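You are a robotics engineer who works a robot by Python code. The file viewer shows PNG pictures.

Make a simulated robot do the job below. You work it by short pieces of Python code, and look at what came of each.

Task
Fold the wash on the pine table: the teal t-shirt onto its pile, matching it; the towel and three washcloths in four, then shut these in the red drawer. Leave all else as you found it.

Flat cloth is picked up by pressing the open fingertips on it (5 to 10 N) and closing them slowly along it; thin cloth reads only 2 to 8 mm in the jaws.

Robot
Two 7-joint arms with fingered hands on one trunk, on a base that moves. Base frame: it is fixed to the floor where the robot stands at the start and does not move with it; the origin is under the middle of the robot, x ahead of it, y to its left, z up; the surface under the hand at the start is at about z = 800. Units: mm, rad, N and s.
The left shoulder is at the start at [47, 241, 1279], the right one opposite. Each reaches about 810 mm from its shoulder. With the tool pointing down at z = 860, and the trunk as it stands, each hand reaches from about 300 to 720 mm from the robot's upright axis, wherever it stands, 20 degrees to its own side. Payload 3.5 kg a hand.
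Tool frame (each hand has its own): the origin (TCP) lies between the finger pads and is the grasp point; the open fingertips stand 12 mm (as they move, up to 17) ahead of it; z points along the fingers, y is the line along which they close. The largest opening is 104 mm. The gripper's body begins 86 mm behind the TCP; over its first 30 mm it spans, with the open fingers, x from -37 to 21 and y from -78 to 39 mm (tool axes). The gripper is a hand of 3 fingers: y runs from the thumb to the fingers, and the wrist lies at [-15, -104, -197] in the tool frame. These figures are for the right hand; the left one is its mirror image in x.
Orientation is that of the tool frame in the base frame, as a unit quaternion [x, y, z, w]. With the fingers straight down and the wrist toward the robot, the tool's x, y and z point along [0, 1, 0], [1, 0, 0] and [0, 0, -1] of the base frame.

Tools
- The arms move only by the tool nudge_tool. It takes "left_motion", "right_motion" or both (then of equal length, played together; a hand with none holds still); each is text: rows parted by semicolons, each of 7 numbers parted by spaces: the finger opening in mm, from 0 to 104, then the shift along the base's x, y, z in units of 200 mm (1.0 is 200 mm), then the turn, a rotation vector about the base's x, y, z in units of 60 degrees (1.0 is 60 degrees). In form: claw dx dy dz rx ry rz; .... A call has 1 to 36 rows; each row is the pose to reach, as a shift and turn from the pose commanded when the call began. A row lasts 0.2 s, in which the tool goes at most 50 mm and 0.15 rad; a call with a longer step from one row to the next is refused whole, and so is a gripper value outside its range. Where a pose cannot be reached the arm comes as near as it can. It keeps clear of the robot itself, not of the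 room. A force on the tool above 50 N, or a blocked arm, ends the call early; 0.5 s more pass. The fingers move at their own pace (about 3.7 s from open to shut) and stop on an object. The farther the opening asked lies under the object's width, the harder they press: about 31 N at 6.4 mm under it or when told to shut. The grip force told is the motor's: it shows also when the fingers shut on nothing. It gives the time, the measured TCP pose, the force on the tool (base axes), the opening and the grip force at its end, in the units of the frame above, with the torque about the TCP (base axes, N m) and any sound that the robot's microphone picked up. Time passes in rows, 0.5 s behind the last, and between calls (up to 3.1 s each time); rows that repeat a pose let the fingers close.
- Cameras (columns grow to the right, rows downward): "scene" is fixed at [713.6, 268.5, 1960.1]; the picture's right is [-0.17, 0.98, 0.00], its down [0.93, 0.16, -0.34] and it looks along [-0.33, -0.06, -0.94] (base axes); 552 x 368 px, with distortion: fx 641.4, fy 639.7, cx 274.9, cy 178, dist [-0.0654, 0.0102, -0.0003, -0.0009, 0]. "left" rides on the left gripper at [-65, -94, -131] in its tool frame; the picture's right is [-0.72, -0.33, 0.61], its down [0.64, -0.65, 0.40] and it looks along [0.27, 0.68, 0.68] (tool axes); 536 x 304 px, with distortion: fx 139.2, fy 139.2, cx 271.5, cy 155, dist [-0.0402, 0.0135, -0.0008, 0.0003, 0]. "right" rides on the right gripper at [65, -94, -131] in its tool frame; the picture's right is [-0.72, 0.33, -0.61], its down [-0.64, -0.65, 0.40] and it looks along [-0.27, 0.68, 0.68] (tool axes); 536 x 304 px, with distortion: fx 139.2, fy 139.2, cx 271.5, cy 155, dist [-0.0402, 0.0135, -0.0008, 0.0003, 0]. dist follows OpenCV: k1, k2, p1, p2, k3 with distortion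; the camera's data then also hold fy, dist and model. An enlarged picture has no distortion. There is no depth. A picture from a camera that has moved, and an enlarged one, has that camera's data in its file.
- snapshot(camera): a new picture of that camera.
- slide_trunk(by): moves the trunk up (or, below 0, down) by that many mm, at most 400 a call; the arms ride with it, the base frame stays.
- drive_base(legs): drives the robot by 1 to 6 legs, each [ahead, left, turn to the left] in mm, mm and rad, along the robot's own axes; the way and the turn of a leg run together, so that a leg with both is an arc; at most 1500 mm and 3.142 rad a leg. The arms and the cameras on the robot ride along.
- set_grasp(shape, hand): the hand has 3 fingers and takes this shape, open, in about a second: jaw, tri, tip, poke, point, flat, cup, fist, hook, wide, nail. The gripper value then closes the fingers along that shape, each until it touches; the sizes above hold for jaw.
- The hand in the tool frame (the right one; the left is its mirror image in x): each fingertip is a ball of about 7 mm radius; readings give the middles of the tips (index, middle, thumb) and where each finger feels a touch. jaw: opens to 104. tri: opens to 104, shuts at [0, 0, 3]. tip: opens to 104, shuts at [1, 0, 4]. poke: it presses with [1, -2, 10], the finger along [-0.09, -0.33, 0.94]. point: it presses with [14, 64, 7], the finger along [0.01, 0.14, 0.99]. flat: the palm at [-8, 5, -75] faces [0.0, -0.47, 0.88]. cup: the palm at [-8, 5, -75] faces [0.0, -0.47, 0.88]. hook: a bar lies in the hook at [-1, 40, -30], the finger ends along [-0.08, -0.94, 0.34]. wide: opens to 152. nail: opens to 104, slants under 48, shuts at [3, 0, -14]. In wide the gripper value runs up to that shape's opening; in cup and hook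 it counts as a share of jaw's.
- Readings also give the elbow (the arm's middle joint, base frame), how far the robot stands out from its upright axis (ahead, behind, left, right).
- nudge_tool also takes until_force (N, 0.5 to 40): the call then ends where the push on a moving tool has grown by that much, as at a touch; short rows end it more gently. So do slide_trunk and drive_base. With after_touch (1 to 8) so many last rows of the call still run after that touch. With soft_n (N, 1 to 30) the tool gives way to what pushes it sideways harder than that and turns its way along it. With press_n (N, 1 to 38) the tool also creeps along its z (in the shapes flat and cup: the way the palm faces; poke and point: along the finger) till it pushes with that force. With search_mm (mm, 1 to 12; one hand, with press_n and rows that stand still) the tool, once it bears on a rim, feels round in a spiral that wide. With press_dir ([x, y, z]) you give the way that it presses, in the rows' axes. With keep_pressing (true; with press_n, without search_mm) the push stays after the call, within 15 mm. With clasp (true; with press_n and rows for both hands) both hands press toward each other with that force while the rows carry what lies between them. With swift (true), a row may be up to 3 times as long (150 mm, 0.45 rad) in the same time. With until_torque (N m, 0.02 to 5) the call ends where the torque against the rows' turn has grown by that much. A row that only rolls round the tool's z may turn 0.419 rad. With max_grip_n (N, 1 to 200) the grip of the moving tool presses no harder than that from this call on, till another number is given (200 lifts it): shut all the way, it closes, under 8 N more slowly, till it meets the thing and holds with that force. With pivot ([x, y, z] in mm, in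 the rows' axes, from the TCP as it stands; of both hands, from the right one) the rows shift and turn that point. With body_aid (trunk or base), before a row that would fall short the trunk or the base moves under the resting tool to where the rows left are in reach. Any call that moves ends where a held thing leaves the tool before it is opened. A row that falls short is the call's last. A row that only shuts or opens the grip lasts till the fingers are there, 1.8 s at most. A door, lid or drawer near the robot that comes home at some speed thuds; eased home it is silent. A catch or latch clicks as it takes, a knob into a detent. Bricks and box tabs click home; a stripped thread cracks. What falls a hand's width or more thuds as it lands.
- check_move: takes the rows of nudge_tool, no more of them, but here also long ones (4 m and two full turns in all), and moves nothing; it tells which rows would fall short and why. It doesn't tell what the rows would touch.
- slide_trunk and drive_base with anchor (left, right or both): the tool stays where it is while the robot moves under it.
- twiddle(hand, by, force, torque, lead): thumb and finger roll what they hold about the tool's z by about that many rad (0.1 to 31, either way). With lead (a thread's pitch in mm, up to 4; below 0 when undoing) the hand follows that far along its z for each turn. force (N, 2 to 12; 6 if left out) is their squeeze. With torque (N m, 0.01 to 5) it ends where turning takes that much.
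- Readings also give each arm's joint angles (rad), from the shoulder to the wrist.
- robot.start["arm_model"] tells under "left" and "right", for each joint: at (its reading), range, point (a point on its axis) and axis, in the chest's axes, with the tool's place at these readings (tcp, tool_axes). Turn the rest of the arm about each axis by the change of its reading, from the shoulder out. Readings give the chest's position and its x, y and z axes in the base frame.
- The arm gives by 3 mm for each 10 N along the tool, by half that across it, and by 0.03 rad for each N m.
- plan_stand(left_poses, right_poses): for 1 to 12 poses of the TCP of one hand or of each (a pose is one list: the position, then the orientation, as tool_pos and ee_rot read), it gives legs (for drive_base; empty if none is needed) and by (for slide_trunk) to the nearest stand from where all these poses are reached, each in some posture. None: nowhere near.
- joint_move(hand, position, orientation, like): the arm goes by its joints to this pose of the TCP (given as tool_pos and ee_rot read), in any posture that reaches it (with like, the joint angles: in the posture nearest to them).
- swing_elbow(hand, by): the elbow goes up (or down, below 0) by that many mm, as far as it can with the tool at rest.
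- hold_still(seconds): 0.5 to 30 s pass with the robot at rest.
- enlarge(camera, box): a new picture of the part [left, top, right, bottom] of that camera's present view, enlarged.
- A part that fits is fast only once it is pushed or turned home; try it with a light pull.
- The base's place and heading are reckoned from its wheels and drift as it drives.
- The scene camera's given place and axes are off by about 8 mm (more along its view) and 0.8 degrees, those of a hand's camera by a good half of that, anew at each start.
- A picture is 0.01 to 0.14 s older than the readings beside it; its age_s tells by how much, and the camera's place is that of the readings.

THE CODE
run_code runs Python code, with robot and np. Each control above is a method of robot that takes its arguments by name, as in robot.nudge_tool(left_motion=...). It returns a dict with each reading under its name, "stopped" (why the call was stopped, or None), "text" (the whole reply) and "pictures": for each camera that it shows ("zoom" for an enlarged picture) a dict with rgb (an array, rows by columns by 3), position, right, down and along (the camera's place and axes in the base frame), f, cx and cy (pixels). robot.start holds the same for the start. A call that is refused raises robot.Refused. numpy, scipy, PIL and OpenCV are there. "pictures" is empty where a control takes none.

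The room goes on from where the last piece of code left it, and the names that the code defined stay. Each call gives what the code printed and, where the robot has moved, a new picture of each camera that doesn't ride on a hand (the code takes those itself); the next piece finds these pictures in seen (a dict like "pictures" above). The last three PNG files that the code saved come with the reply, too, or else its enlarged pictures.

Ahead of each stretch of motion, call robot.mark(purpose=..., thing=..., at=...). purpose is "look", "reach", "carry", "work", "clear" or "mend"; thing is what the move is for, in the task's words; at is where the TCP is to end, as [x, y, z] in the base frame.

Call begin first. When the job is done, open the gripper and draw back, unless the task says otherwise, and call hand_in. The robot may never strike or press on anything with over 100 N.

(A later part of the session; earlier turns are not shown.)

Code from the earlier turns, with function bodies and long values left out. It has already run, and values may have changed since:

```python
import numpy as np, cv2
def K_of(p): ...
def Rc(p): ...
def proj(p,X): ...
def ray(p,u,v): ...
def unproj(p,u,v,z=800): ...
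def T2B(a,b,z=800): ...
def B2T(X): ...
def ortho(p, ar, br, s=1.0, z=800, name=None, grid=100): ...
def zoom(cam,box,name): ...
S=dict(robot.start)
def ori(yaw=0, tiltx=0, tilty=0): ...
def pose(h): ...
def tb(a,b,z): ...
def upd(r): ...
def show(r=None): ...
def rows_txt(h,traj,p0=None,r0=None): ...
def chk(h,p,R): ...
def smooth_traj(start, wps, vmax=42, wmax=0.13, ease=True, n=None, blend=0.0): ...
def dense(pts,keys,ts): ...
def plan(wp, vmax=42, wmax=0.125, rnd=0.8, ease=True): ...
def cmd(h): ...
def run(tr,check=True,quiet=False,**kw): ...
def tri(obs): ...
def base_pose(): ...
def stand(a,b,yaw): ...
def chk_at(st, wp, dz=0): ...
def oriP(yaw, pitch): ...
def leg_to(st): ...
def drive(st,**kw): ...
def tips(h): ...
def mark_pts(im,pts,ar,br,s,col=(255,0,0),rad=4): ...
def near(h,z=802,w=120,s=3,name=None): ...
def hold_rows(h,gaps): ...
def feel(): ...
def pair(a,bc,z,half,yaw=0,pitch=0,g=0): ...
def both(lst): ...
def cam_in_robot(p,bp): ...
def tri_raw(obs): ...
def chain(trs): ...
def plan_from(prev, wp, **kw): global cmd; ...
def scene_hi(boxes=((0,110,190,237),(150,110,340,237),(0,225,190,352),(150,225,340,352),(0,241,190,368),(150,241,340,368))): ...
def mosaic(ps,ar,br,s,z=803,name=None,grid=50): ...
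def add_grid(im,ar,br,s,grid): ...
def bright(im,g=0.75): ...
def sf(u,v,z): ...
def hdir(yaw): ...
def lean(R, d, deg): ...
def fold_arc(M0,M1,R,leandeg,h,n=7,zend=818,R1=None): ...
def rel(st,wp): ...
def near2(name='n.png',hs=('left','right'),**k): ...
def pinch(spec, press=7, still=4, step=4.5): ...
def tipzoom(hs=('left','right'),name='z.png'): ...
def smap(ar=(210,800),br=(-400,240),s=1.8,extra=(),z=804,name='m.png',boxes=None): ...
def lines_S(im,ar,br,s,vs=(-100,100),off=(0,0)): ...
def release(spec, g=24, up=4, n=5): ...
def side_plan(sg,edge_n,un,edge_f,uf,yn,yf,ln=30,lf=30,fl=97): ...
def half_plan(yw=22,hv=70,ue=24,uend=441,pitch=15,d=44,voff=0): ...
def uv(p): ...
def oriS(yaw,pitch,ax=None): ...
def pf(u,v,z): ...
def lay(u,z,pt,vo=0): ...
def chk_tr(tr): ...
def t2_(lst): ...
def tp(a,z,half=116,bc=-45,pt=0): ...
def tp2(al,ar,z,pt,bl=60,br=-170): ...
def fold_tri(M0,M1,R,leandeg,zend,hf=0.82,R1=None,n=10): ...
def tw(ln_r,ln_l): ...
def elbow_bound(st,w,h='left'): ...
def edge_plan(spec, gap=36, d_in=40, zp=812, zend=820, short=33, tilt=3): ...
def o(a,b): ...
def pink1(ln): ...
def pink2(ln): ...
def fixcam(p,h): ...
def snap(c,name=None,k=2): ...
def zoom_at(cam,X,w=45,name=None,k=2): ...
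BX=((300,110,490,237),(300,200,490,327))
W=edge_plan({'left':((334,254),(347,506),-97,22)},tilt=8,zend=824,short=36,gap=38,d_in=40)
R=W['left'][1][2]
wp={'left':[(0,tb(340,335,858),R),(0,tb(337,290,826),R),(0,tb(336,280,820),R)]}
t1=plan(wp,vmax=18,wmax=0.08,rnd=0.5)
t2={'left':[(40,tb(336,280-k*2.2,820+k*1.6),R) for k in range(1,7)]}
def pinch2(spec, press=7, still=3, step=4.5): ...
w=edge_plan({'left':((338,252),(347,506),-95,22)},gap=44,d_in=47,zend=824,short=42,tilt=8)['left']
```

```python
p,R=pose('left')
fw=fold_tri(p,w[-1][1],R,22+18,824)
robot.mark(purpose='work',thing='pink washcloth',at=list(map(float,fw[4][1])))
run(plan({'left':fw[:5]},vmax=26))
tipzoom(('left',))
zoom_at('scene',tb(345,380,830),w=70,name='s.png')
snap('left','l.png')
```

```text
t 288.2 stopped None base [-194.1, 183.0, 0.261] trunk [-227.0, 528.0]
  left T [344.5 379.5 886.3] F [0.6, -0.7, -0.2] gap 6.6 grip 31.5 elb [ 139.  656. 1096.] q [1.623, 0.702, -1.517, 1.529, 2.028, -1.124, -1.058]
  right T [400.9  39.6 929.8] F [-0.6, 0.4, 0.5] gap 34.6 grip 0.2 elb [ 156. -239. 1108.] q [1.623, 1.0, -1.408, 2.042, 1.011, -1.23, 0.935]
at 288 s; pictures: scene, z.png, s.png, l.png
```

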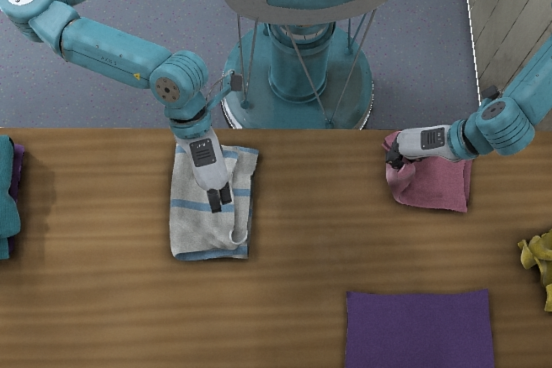

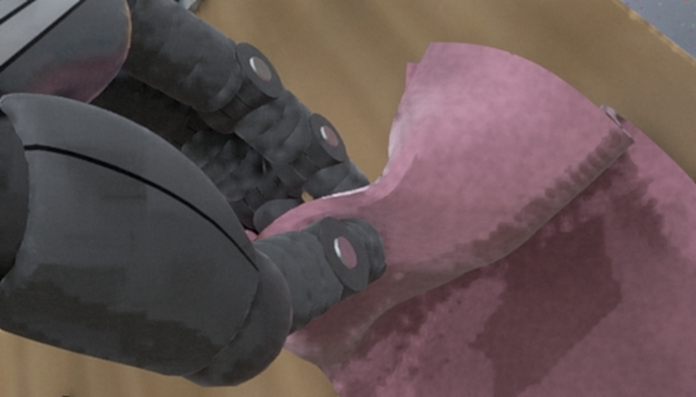

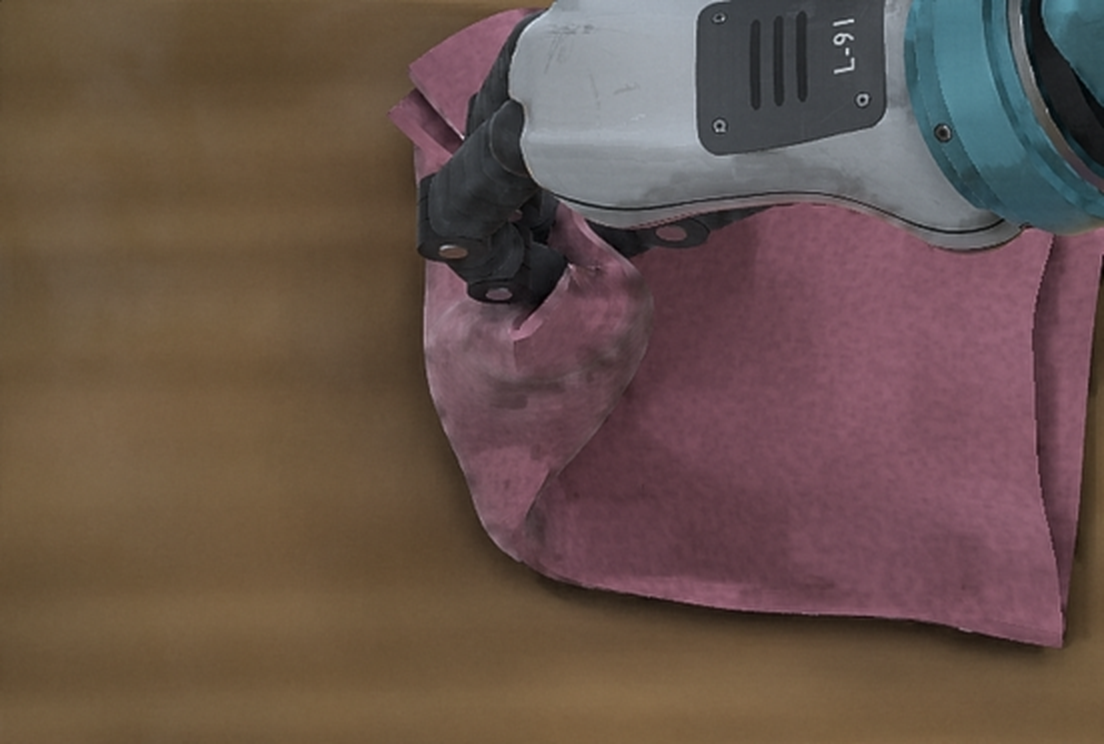

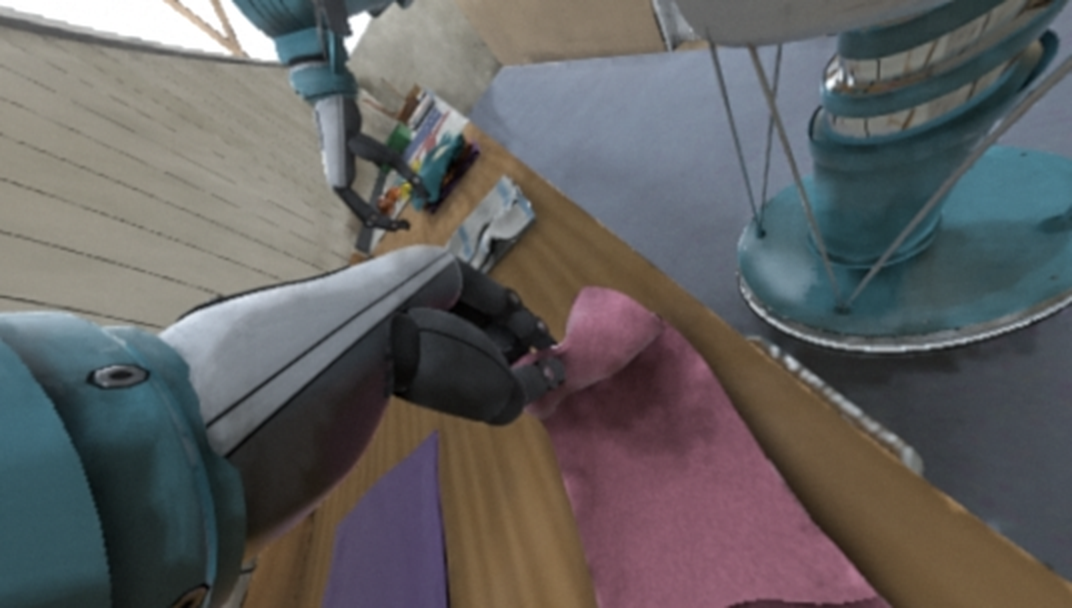

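```python
fw2=[(g,p+tb(0,6*(k+1)/5,0),R) for k,(g,p,R) in enumerate(fw[5:])]
robot.mark(purpose='work',thing='pink washcloth',at=list(map(float,fw2[-1][1])))
run(plan({'left':fw2},vmax=24))
near2('n.png',hs=('left',))
zoom_at('scene',tb(345,440,820),w=70,name='s.png')
snap('left','l.png')
```

```text
t 289.9 stopped None base [-194.1, 183.0, 0.261] trunk [-227.0, 528.0]
  left T [346.8 469.7 824.8] F [1.7, -1.0, 0.2] gap 6.6 grip 31.1 elb [  97.  677. 1031.] q [1.285, 0.805, -1.29, 1.148, 2.367, -1.304, -1.693]
  right T [400.7  39.6 930.2] F [-0.8, 0.0, 0.5] gap 34.6 grip 0.0 elb [ 156. -239. 1108.] q [1.623, 1.0, -1.408, 2.042, 1.011, -1.23, 0.935]
at 290 s; pictures: scene, n.png, s.png, l.png
```

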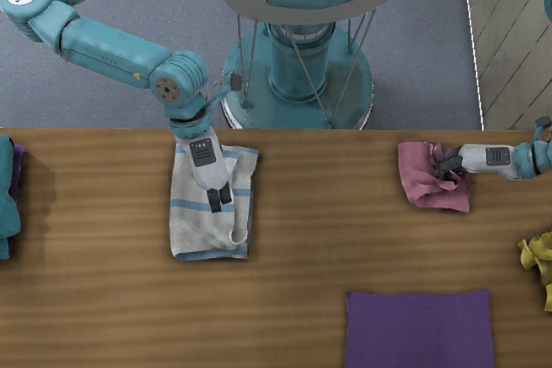

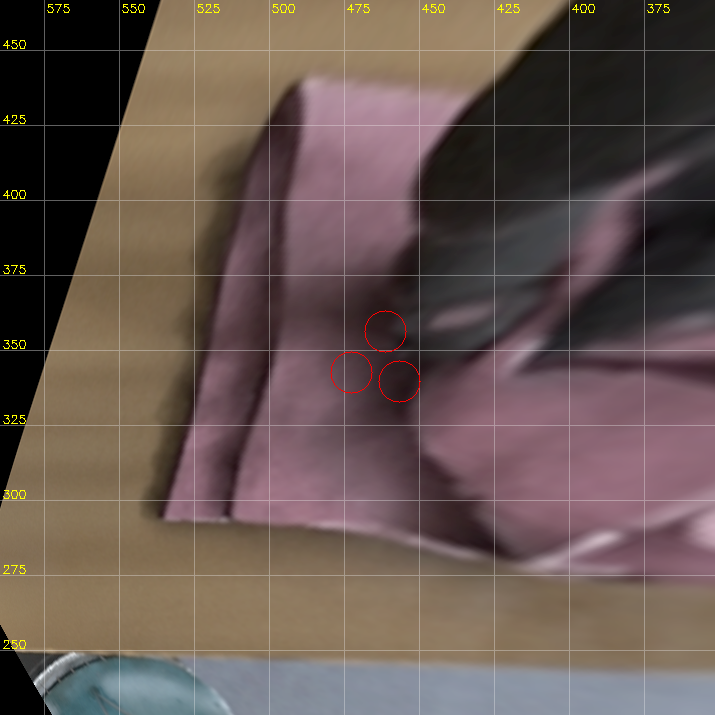

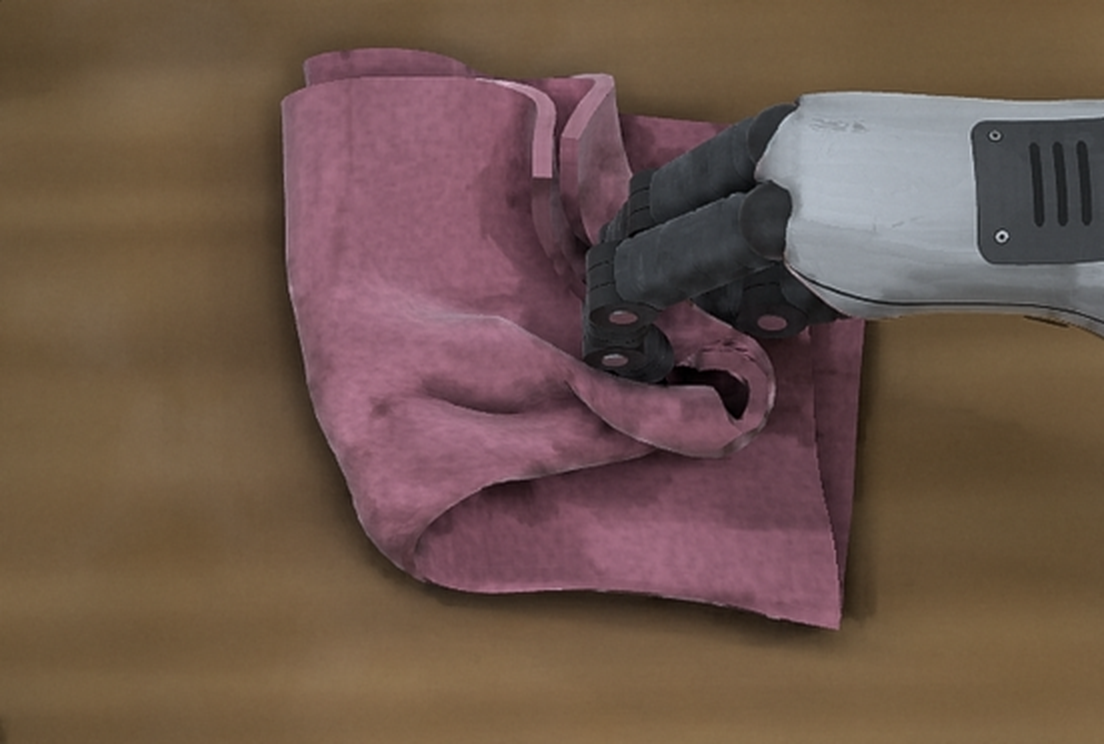

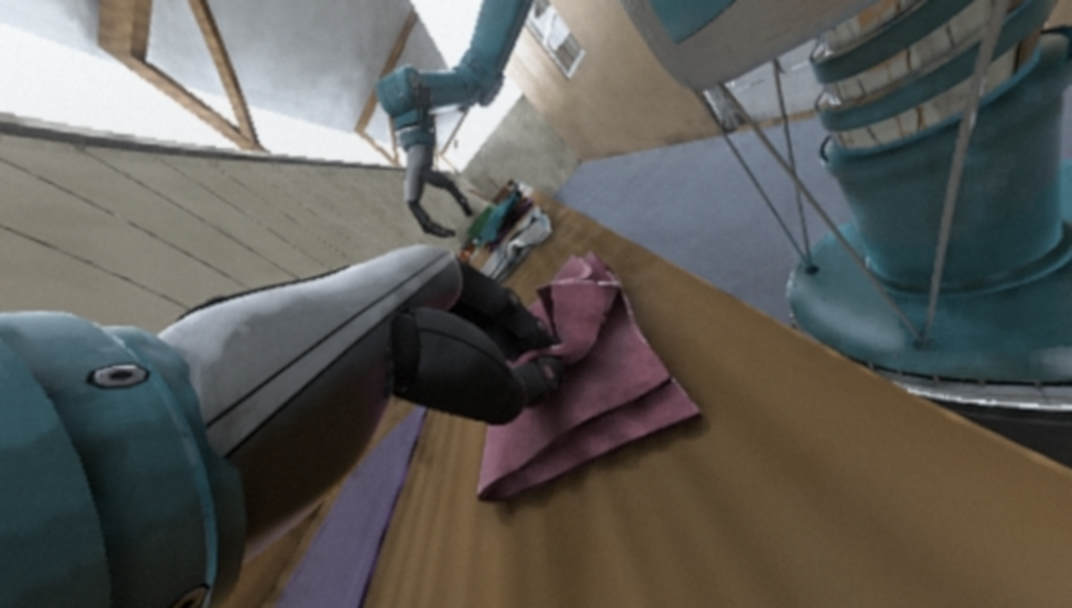

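```python
p,R=pose('left')
robot.mark(purpose='clear',thing='pink washcloth',at=list(map(float,p+tb(0,50,70))))
t1=release({'left':tb(0,9,0)},g=24,up=5,n=5)
t2=plan_from(t1,{'left':[(30,p+tb(0,38,11),R),(34,p+tb(0,55,30),R),(36,p+tb(0,55,75),lean(R,tb(0,-1,0),8))]},vmax=22)
run(chain([t1,t2]))
near2('n.png',hs=('left',))
zoom_at('scene',tb(345,440,820),w=70,name='s.png')
snap('left','l.png')
```

```text
t 292.6 stopped None base [-194.1, 183.0, 0.261] trunk [-227.0, 528.0]
  left T [346.8 525.  898.6] F [0.9, 0.2, -0.8] gap 34.6 grip 0.0 elb [  89.  701. 1081.] q [1.499, 0.916, -1.342, 1.22, 2.304, -1.424, -1.543]
  right T [400.8  39.8 929.9] F [-0.6, 1.1, 0.7] gap 34.6 grip 0.0 elb [ 156. -239. 1107.] q [1.625, 1.002, -1.407, 2.044, 1.012, -1.232, 0.934]
at 293 s; pictures: scene, n.png, s.png, l.png
```

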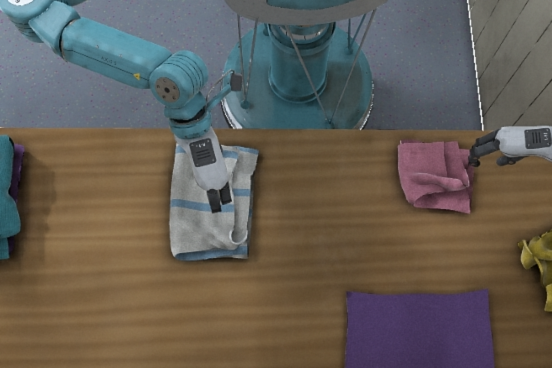

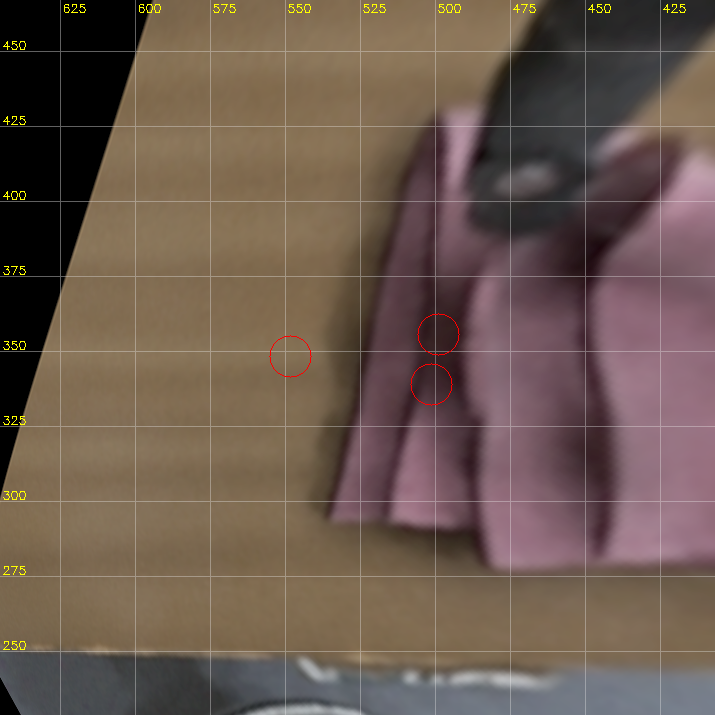

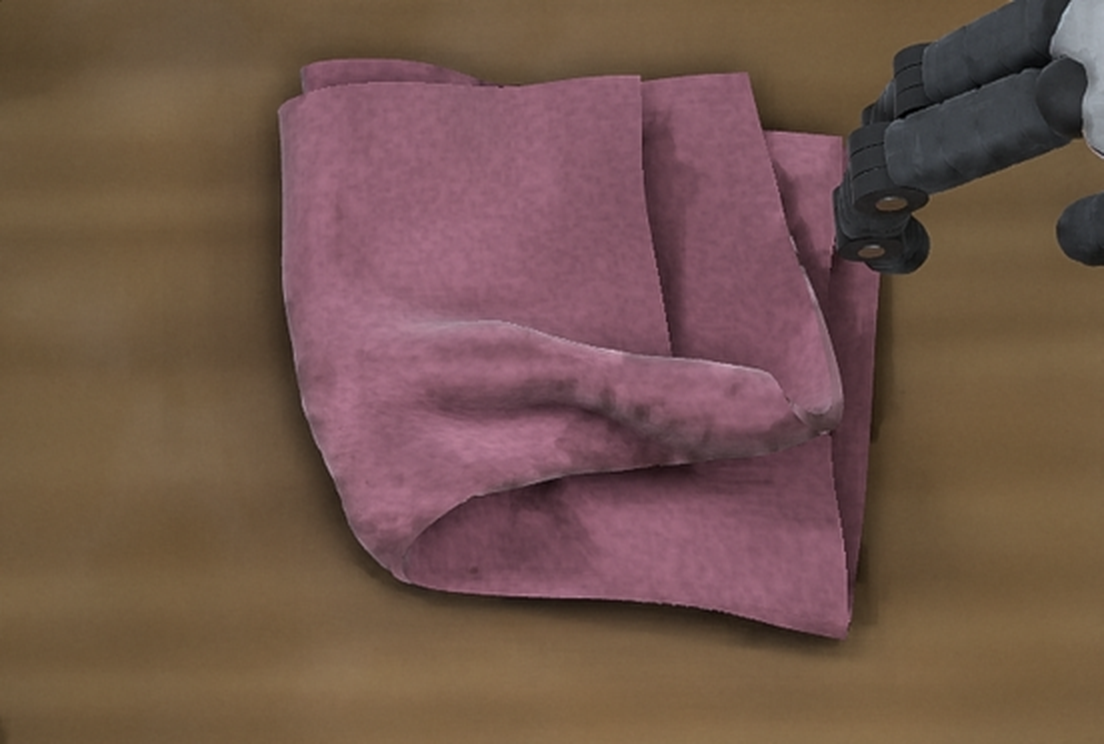

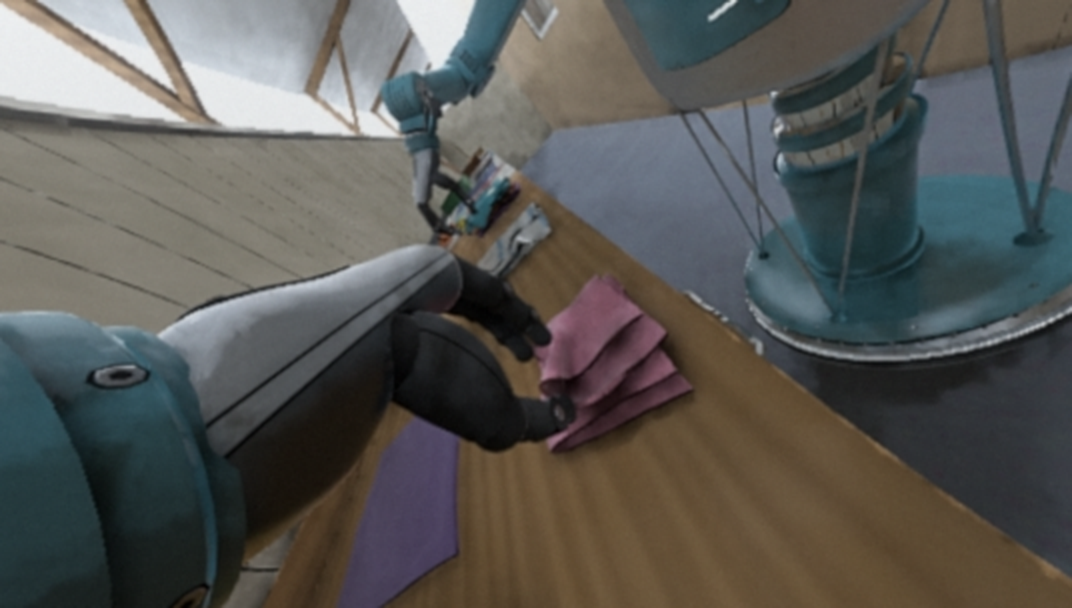

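```python
zl=zoom_at('left',tb(350,460,810),w=50,name='l.png')
zr=zoom_at('right',tb(350,450,810),w=40,name='r.png')
smap(ar=(230,450),br=(330,560),s=4,name='m.png',boxes=((370,120,490,230),),z=812)
```

```text
Traceback (most recent call last):
  File "code96", line 2, in <module>
    zr=zoom_at('right',tb(350,450,810),w=40,name='r.png')
  File "code84", line 9, in zoom_at
    z=_zoom_at0(cam,X,w,name,k); return fixcam(z,cam) if cam!='scene' else z
  File "code59", line 10, in zoom_at
    z=robot.enlarge(camera=cam,box=box)['pictures']['zoom']
      ~~~~~~~~~~~~~^^^^^^^^^^^^^^^^^^^^
Refused: -11 is not a number from 0 to 536
at 293 s; pictures: l.png
```

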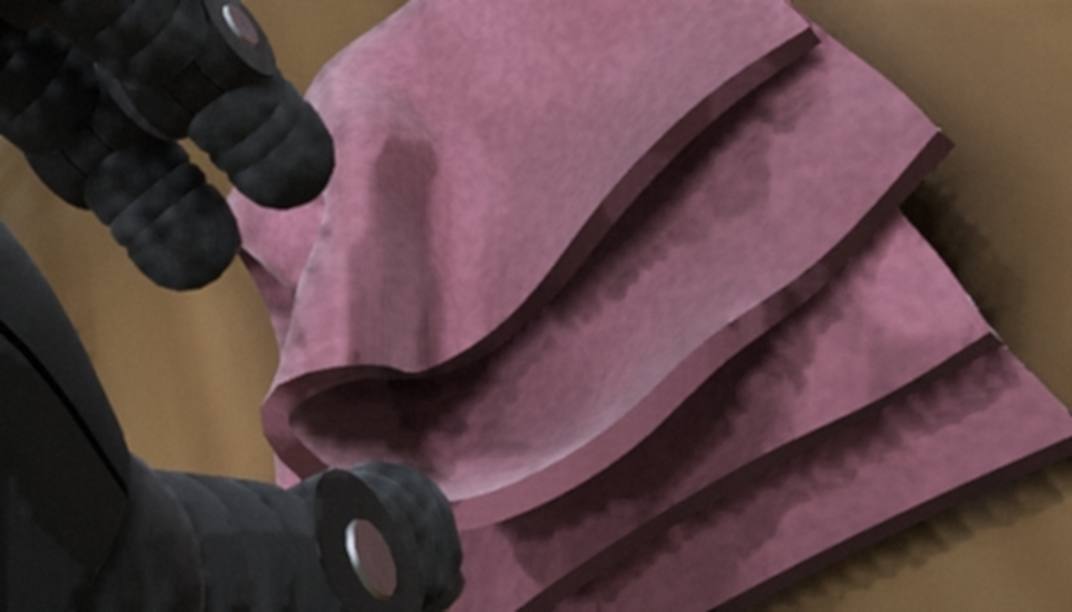

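```python
zl=zoom_at('left',tb(350,460,810),w=75,name='l.png')
smap(ar=(230,450),br=(330,560),s=4,name='m.png',boxes=((370,120,490,230),),z=812)
print(B2T(zl['position']))
```

```text
[ 284.02789495  651.32492814 1001.35813329]
at 293 s; pictures: l.png, m.png
```

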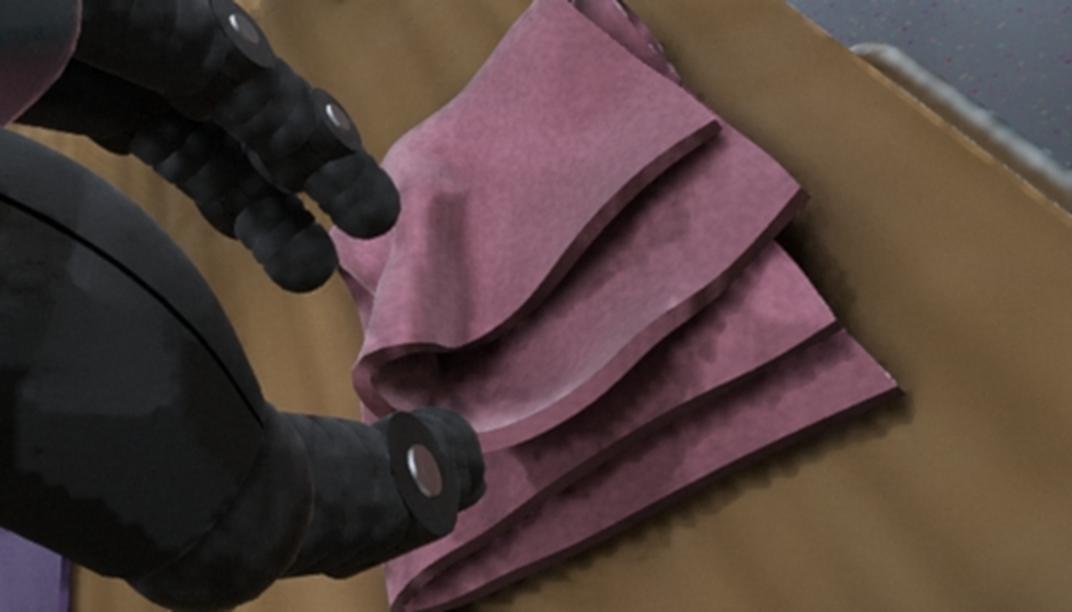

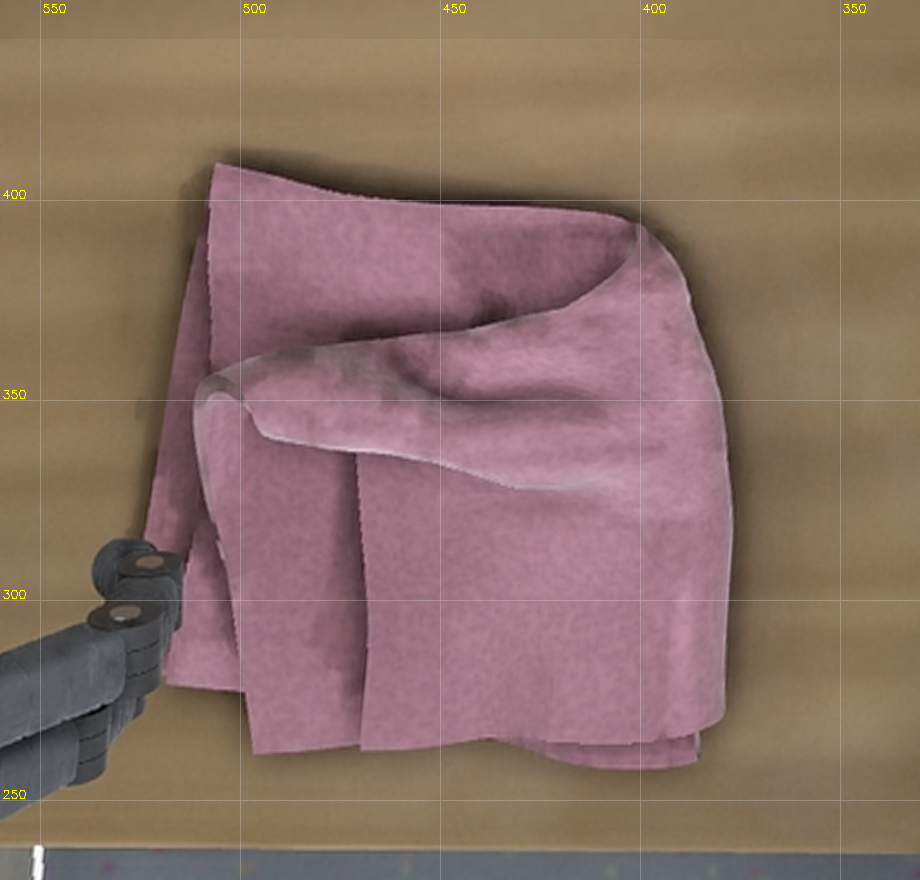

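```python
def ray_at(p,u,v,axis,val,k=2):
    r=B2T(ray(p,u/k-0.25,v/k-0.25)); c=B2T(p['position']); t=(val-c[axis])/r[axis]; return np.round(c+t*r,1)
for nm,(u,v),b in [('top',(400,345),492),('far',(358,370),500),('bot',(480,440),508),('topcorner',(718,124),470),('2nd',(806,195),497),('3rd',(838,324),519),('4th',(902,386),535),('farcorner',(392,600),509)]:
    print(nm,ray_at(zl,u,v,1,b),ray_at(zl,u,v,1,b+6))
```

```text
top [365.7 492.  860.4] [362.7 498.  865.7]
far [372.  500.  870.3] [368.5 506.  875.5]
bot [367.4 508.  838. ] [363.9 514.  844.8]
topcorner [281.3 470.  823.9] [281.3 476.  829.7]
2nd [279.  497.  816.2] [279.2 503.  823.4]
3rd [293.7 519.  805.2] [293.3 525.  814.1]
4th [293.  535.  799.9] [292.6 541.  810.3]
farcorner [417.3 509.  816.8] [411.7 515.  824.6]
at 293 s; pictures: none, as the robot has not moved
```

```python
Rg=ori(-15)
G0=tb(368,478,842)
wp={'left':[(50,tb(366,484,890),Rg),(50,G0,Rg)]}
robot.mark(purpose='mend',thing='pink washcloth',at=list(map(float,G0)))
tr=plan({'left':[(50,tb(366,484,900),Rg),(50,tb(367,481,878),Rg)]},vmax=30)
run(tr)
near2('n.png',hs=('left',),z=845)
zoom_at('scene',tb(345,440,820),w=70,name='s.png')
tipzoom(('left',))
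```

```text
t 295.6 stopped None base [-194.1, 183.0, 0.261] trunk [-227.0, 528.0]
  left T [367.2 481.7 879. ] F [0.5, -0.3, 0.4] gap 48.2 grip 0.1 elb [  71.  718. 1111.] q [1.679, 1.012, -1.639, 1.962, 1.042, -0.944, 0.771]
  right T [400.6  39.9 930.3] F [-0.2, 0.6, 0.6] gap 34.6 grip 0.1 elb [ 156. -239. 1107.] q [1.627, 1.002, -1.407, 2.044, 1.012, -1.234, 0.934]
at 296 s; pictures: scene, n.png, s.png, z.png
```

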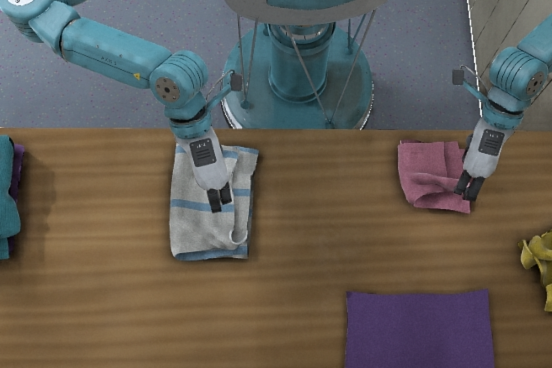

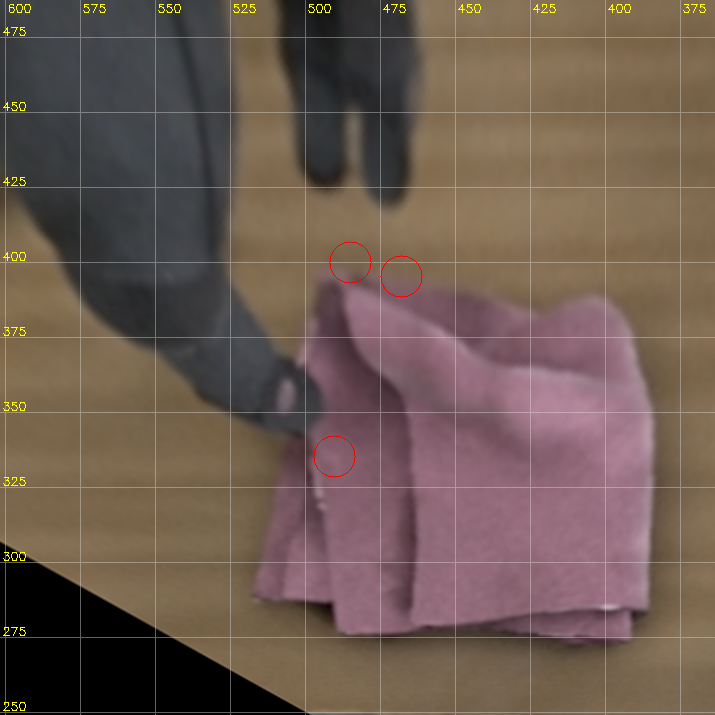

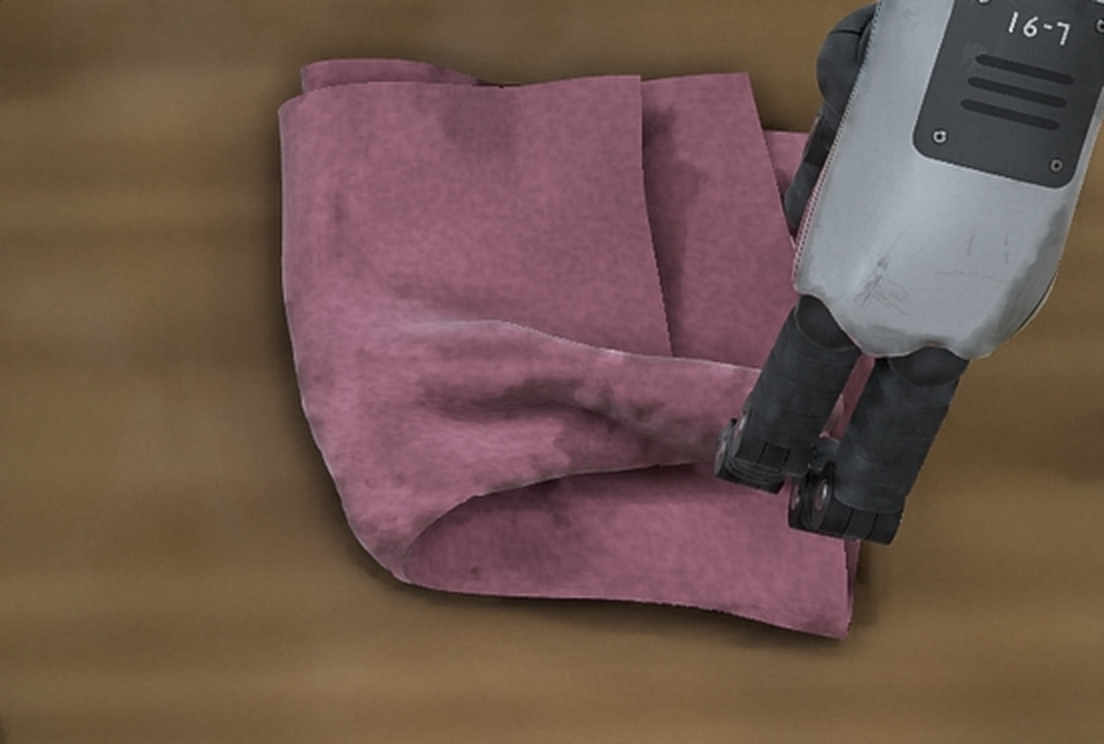

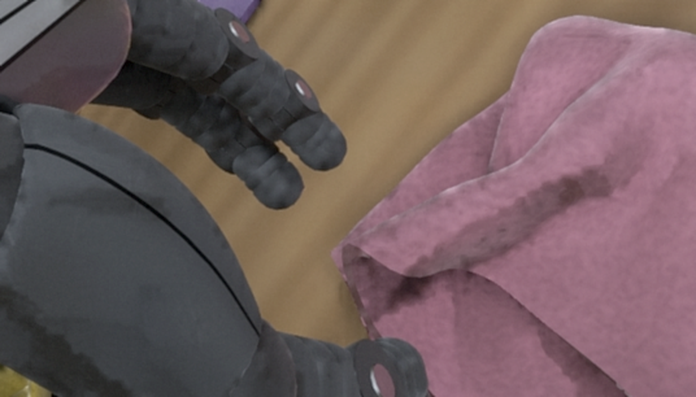

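```python
G0=tb(368,464,843)
t1=plan({'left':[(50,tb(366,467,860),Rg),(48,G0,Rg)]},vmax=22)
t2={'left':[(48*(1-k/10),G0+tb(3,0,0)*k/10,Rg) for k in range(1,11)]+[(0,G0+tb(3,0,0),Rg)]}
run(chain([t1,t2]))
tipzoom(('left',))
zoom_at('scene',tb(345,440,820),w=70,name='s.png')
```

```text
t 300.3 stopped None base [-194.1, 183.0, 0.261] trunk [-227.0, 528.0]
  left T [371.  463.5 842.5] F [0.1, -0.2, 0.1] gap 5.6 grip 30.9 elb [  86.  706. 1092.] q [1.595, 0.941, -1.655, 1.929, 0.918, -0.92, 0.852]
  right T [400.7  39.8 930.1] F [-0.8, 0.7, 0.9] gap 34.6 grip 0.1 elb [ 156. -239. 1107.] q [1.625, 1.002, -1.407, 2.044, 1.012, -1.234, 0.934]
at 300 s; pictures: scene, z.png, s.png
```

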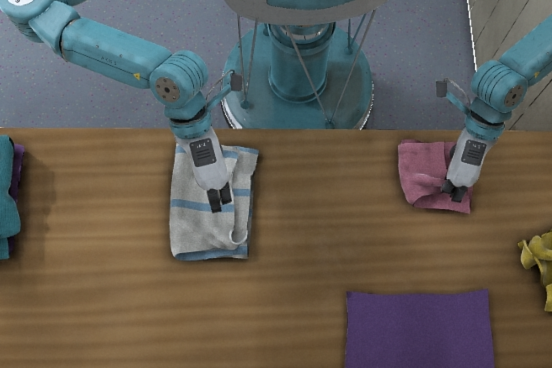

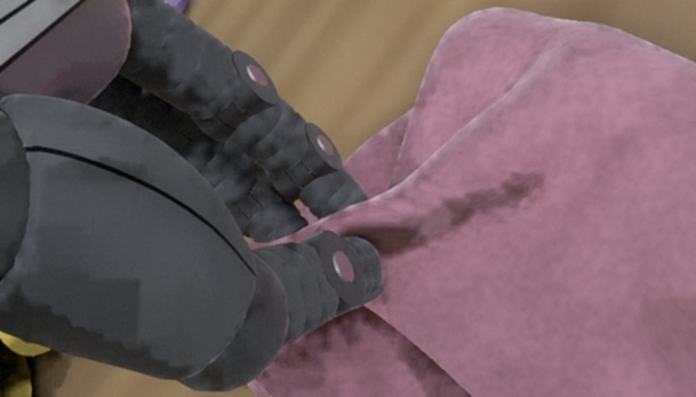

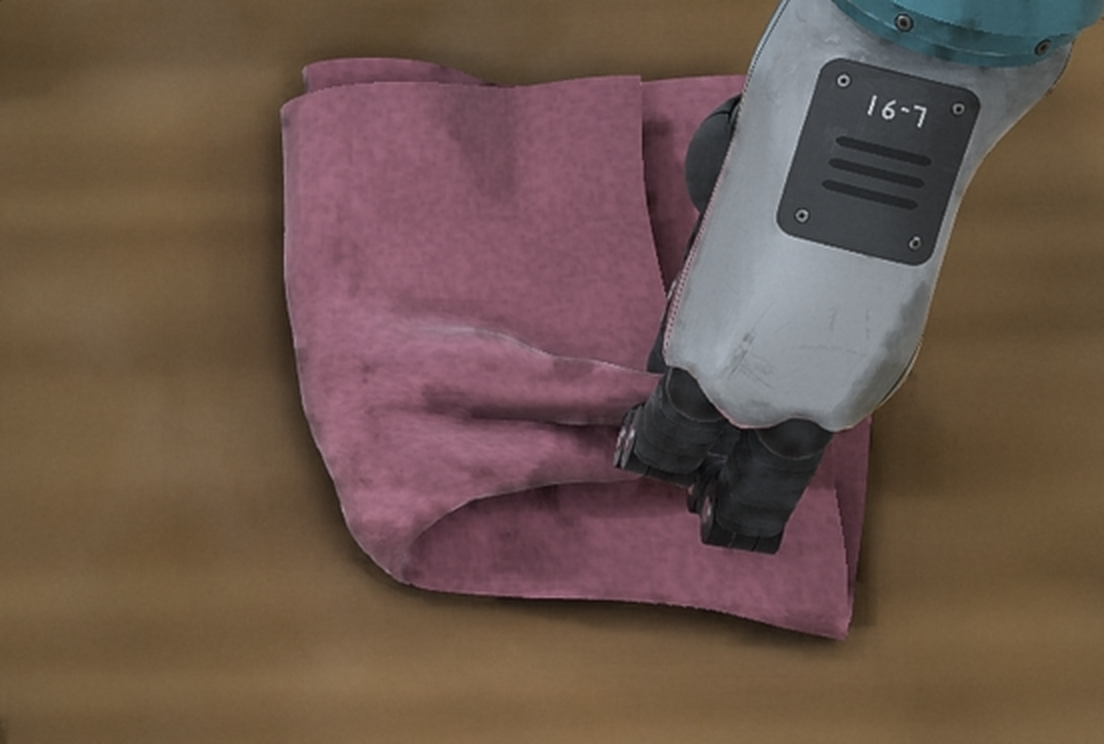

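```python
R1=lean(ori(2),tb(1,0,0),20)
G1=tb(404,477,833)
robot.mark(purpose='mend',thing='pink washcloth',at=list(map(float,G1)))
run(plan({'left':[(0,tb(388,472,842),lean(ori(-6),tb(1,0,0),8)),(0,G1,R1)]},vmax=12,wmax=0.07))
near2('n.png',hs=('left',),z=815)
zoom_at('scene',tb(345,440,820),w=70,name='s.png')
```

```text
t 302.4 stopped None base [-194.2, 183.0, 0.261] trunk [-227.0, 528.0]
  left T [404.2 476.5 833.4] F [-0.3, -1.4, 0.2] gap 2.6 grip 31.0 elb [ 148.  647. 1099.] q [1.663, 0.663, -1.655, 1.463, 1.278, -1.216, 0.815]
  right T [400.8  39.8 930.1] F [-0.7, 0.7, 0.5] gap 34.6 grip 0.0 elb [ 156. -239. 1107.] q [1.627, 1.002, -1.405, 2.044, 1.012, -1.234, 0.934]
at 303 s; pictures: scene, n.png, s.png
```

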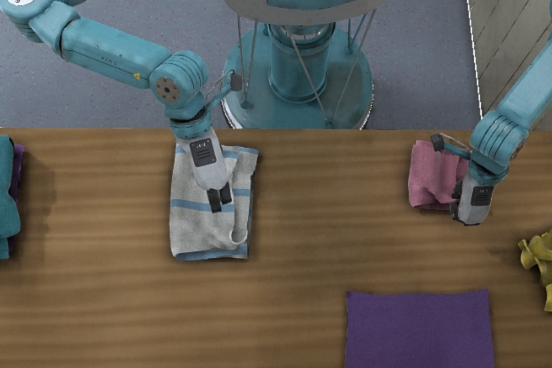

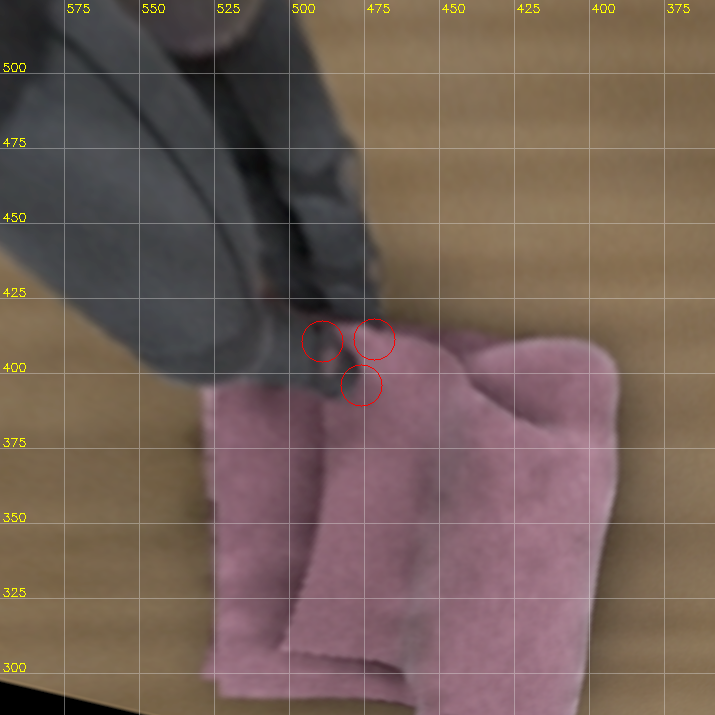

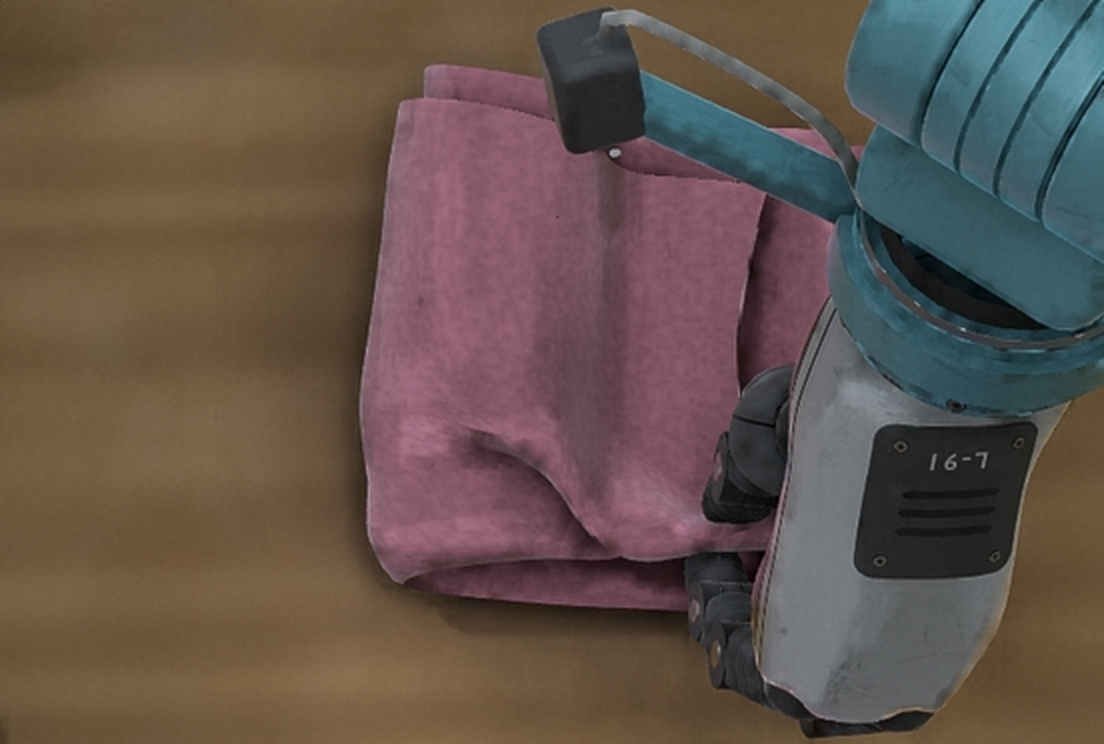

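```python
p,R=pose('left')
robot.mark(purpose='clear',thing='pink washcloth',at=list(map(float,tb(440,520,915))))
t1=release({'left':tb(4,2,0)},g=24,up=5,n=5)
t2=plan_from(t1,{'left':[(28,p+tb(14,10,35),R),(34,tb(440,520,915),ori(-5))]},vmax=28)
run(chain([t1,t2]))
near2('n.png',hs=('left',),z=812,w=170,s=2.1)
smap(ar=(230,450),br=(330,560),s=4,name='m.png',boxes=((370,120,490,230),),z=812)
```

```text
t 305.4 stopped None base [-194.1, 183.0, 0.261] trunk [-227.0, 528.0]
  left T [439.4 520.6 915.1] F [0.4, -0.2, -0.4] gap 32.3 grip 0.1 elb [ 101.  697. 1122.] q [1.74, 0.894, -1.588, 1.655, 1.145, -1.009, 0.716]
  right T [400.6  39.9 930.1] F [-0.9, 0.9, 0.4] gap 34.6 grip 0.1 elb [ 156. -239. 1107.] q [1.627, 1.002, -1.405, 2.044, 1.012, -1.234, 0.934]
at 305 s; pictures: scene, n.png, m.png
```

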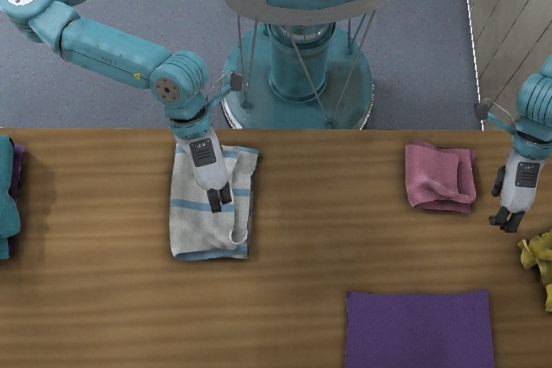

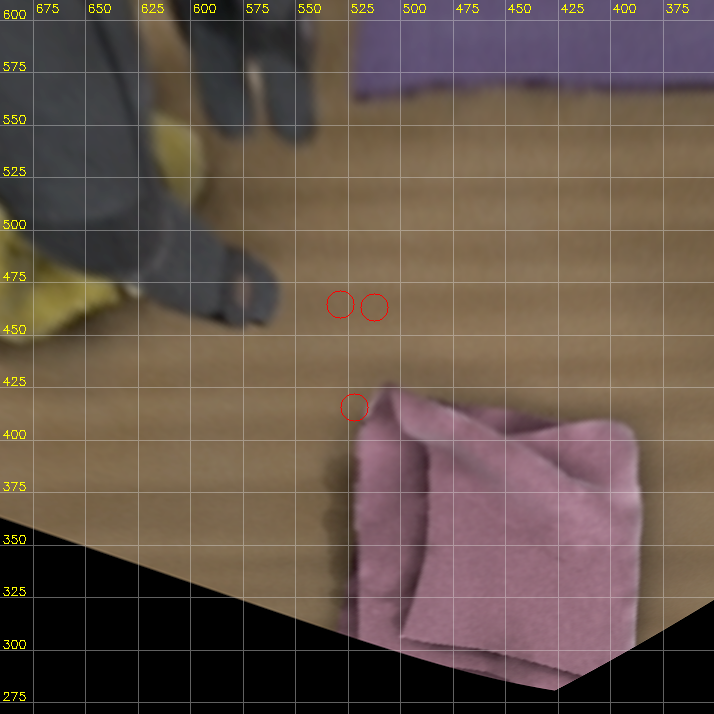

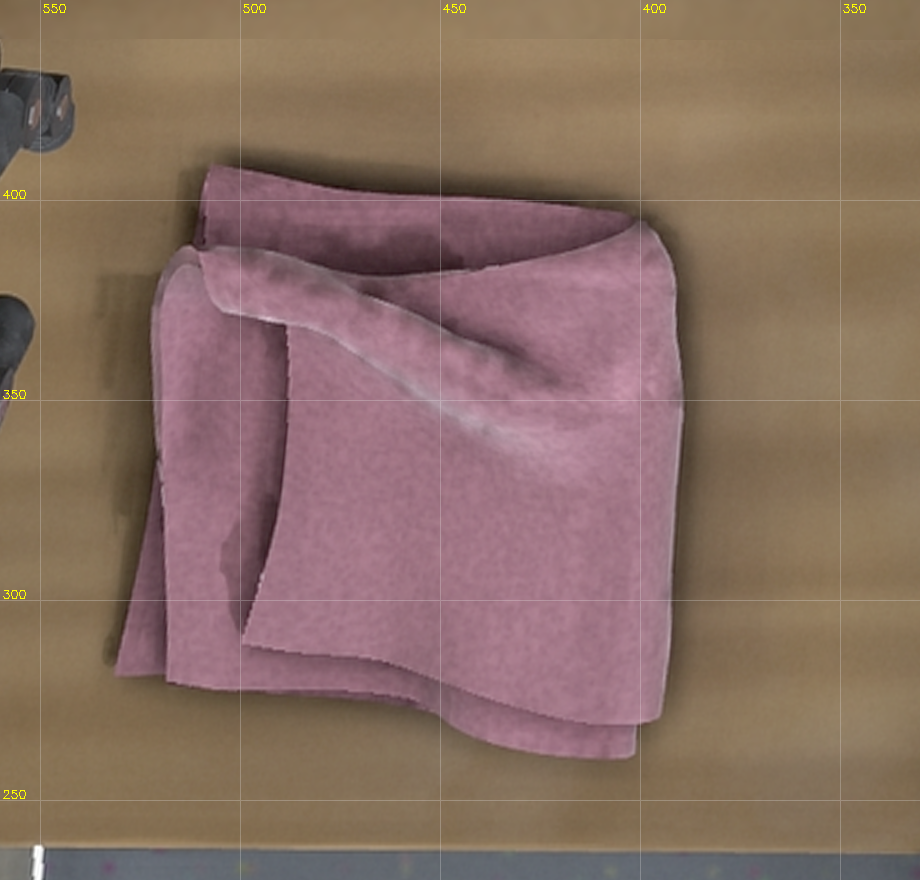

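```python
for db in (0,-40):
  w=edge_plan({'right':((716,293+db),(456,293+db),12,20),'left':((716,498+db),(456,498+db),-8,20)},gap=36,d_in=40,zend=820,short=36,tilt=3)
  for st in [(-10,240,10),(-30,240,15),(-40,250,10),(-60,250,15)]:
    s=stand(*st)
    print(db,st,chk_at(s,w)[:400].replace('\n',' | '), elbow_bound(s,w['left']))
```

```text
0 (-10, 240, 10) left hand would fall short: row 2 (row 2: the arm is stretched; short by 14.0 mm and 0.0 rad; another posture of the arm reaches the last pose; with body_aid the robot looks for a place from which the rows are in reach) 751
0 (-30, 240, 15) left hand would fall short: row 1, 2, 3 (row 1: the arm is stretched; short by 46.0 mm and 0.035 rad; another posture of the arm reaches the last pose; with body_aid the robot looks for a place from which the rows are in reach) 739
0 (-40, 250, 10) left hand would fall short: row 1, 2, 3 (row 1: the arm is stretched; short by 29.0 mm and 0.017 rad; another posture of the arm reaches the last pose; with body_aid the robot looks for a place from which the rows are in reach) 747
0 (-60, 250, 15) left hand would fall short: row 1, 2, 3, 4 (row 1: the arm is stretched; short by 80.0 mm and 0.07 rad; another posture of the arm reaches the last pose; with body_aid the robot looks for a place from which the rows are in reach) 732
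-40 (-10, 240, 10) left hand would fall short: row 2 (row 2: the arm is stretched; short by 9.0 mm and 0.0 rad; another posture of the arm reaches the last pose; with body_aid the robot looks for a place from which the rows are in reach) 731
-40 (-30, 240, 15) left hand would fall short: row 1, 2, 3 (row 1: the arm is stretched; short by 47.0 mm and 0.035 rad; another posture of the arm reaches the last pose; with body_aid the robot looks for a place from which the rows are in reach) 719
-40 (-40, 250, 10) left hand would fall short: row 1, 2, 3 (row 1: the arm is stretched; short by 31.0 mm and 0.017 rad; another posture of the arm reaches the last pose; with body_aid the robot looks for a place from which the rows are in reach) 726
-40 (-60, 250, 15) left hand would fall short: row 1, 2, 3, 4 (row 1: the arm is stretched; short by 83.0 mm and 0.07 rad; another posture of the arm reaches the last pose; with body_aid the robot looks for a place from which the rows are in reach) 711
at 305 s; pictures: scene
```

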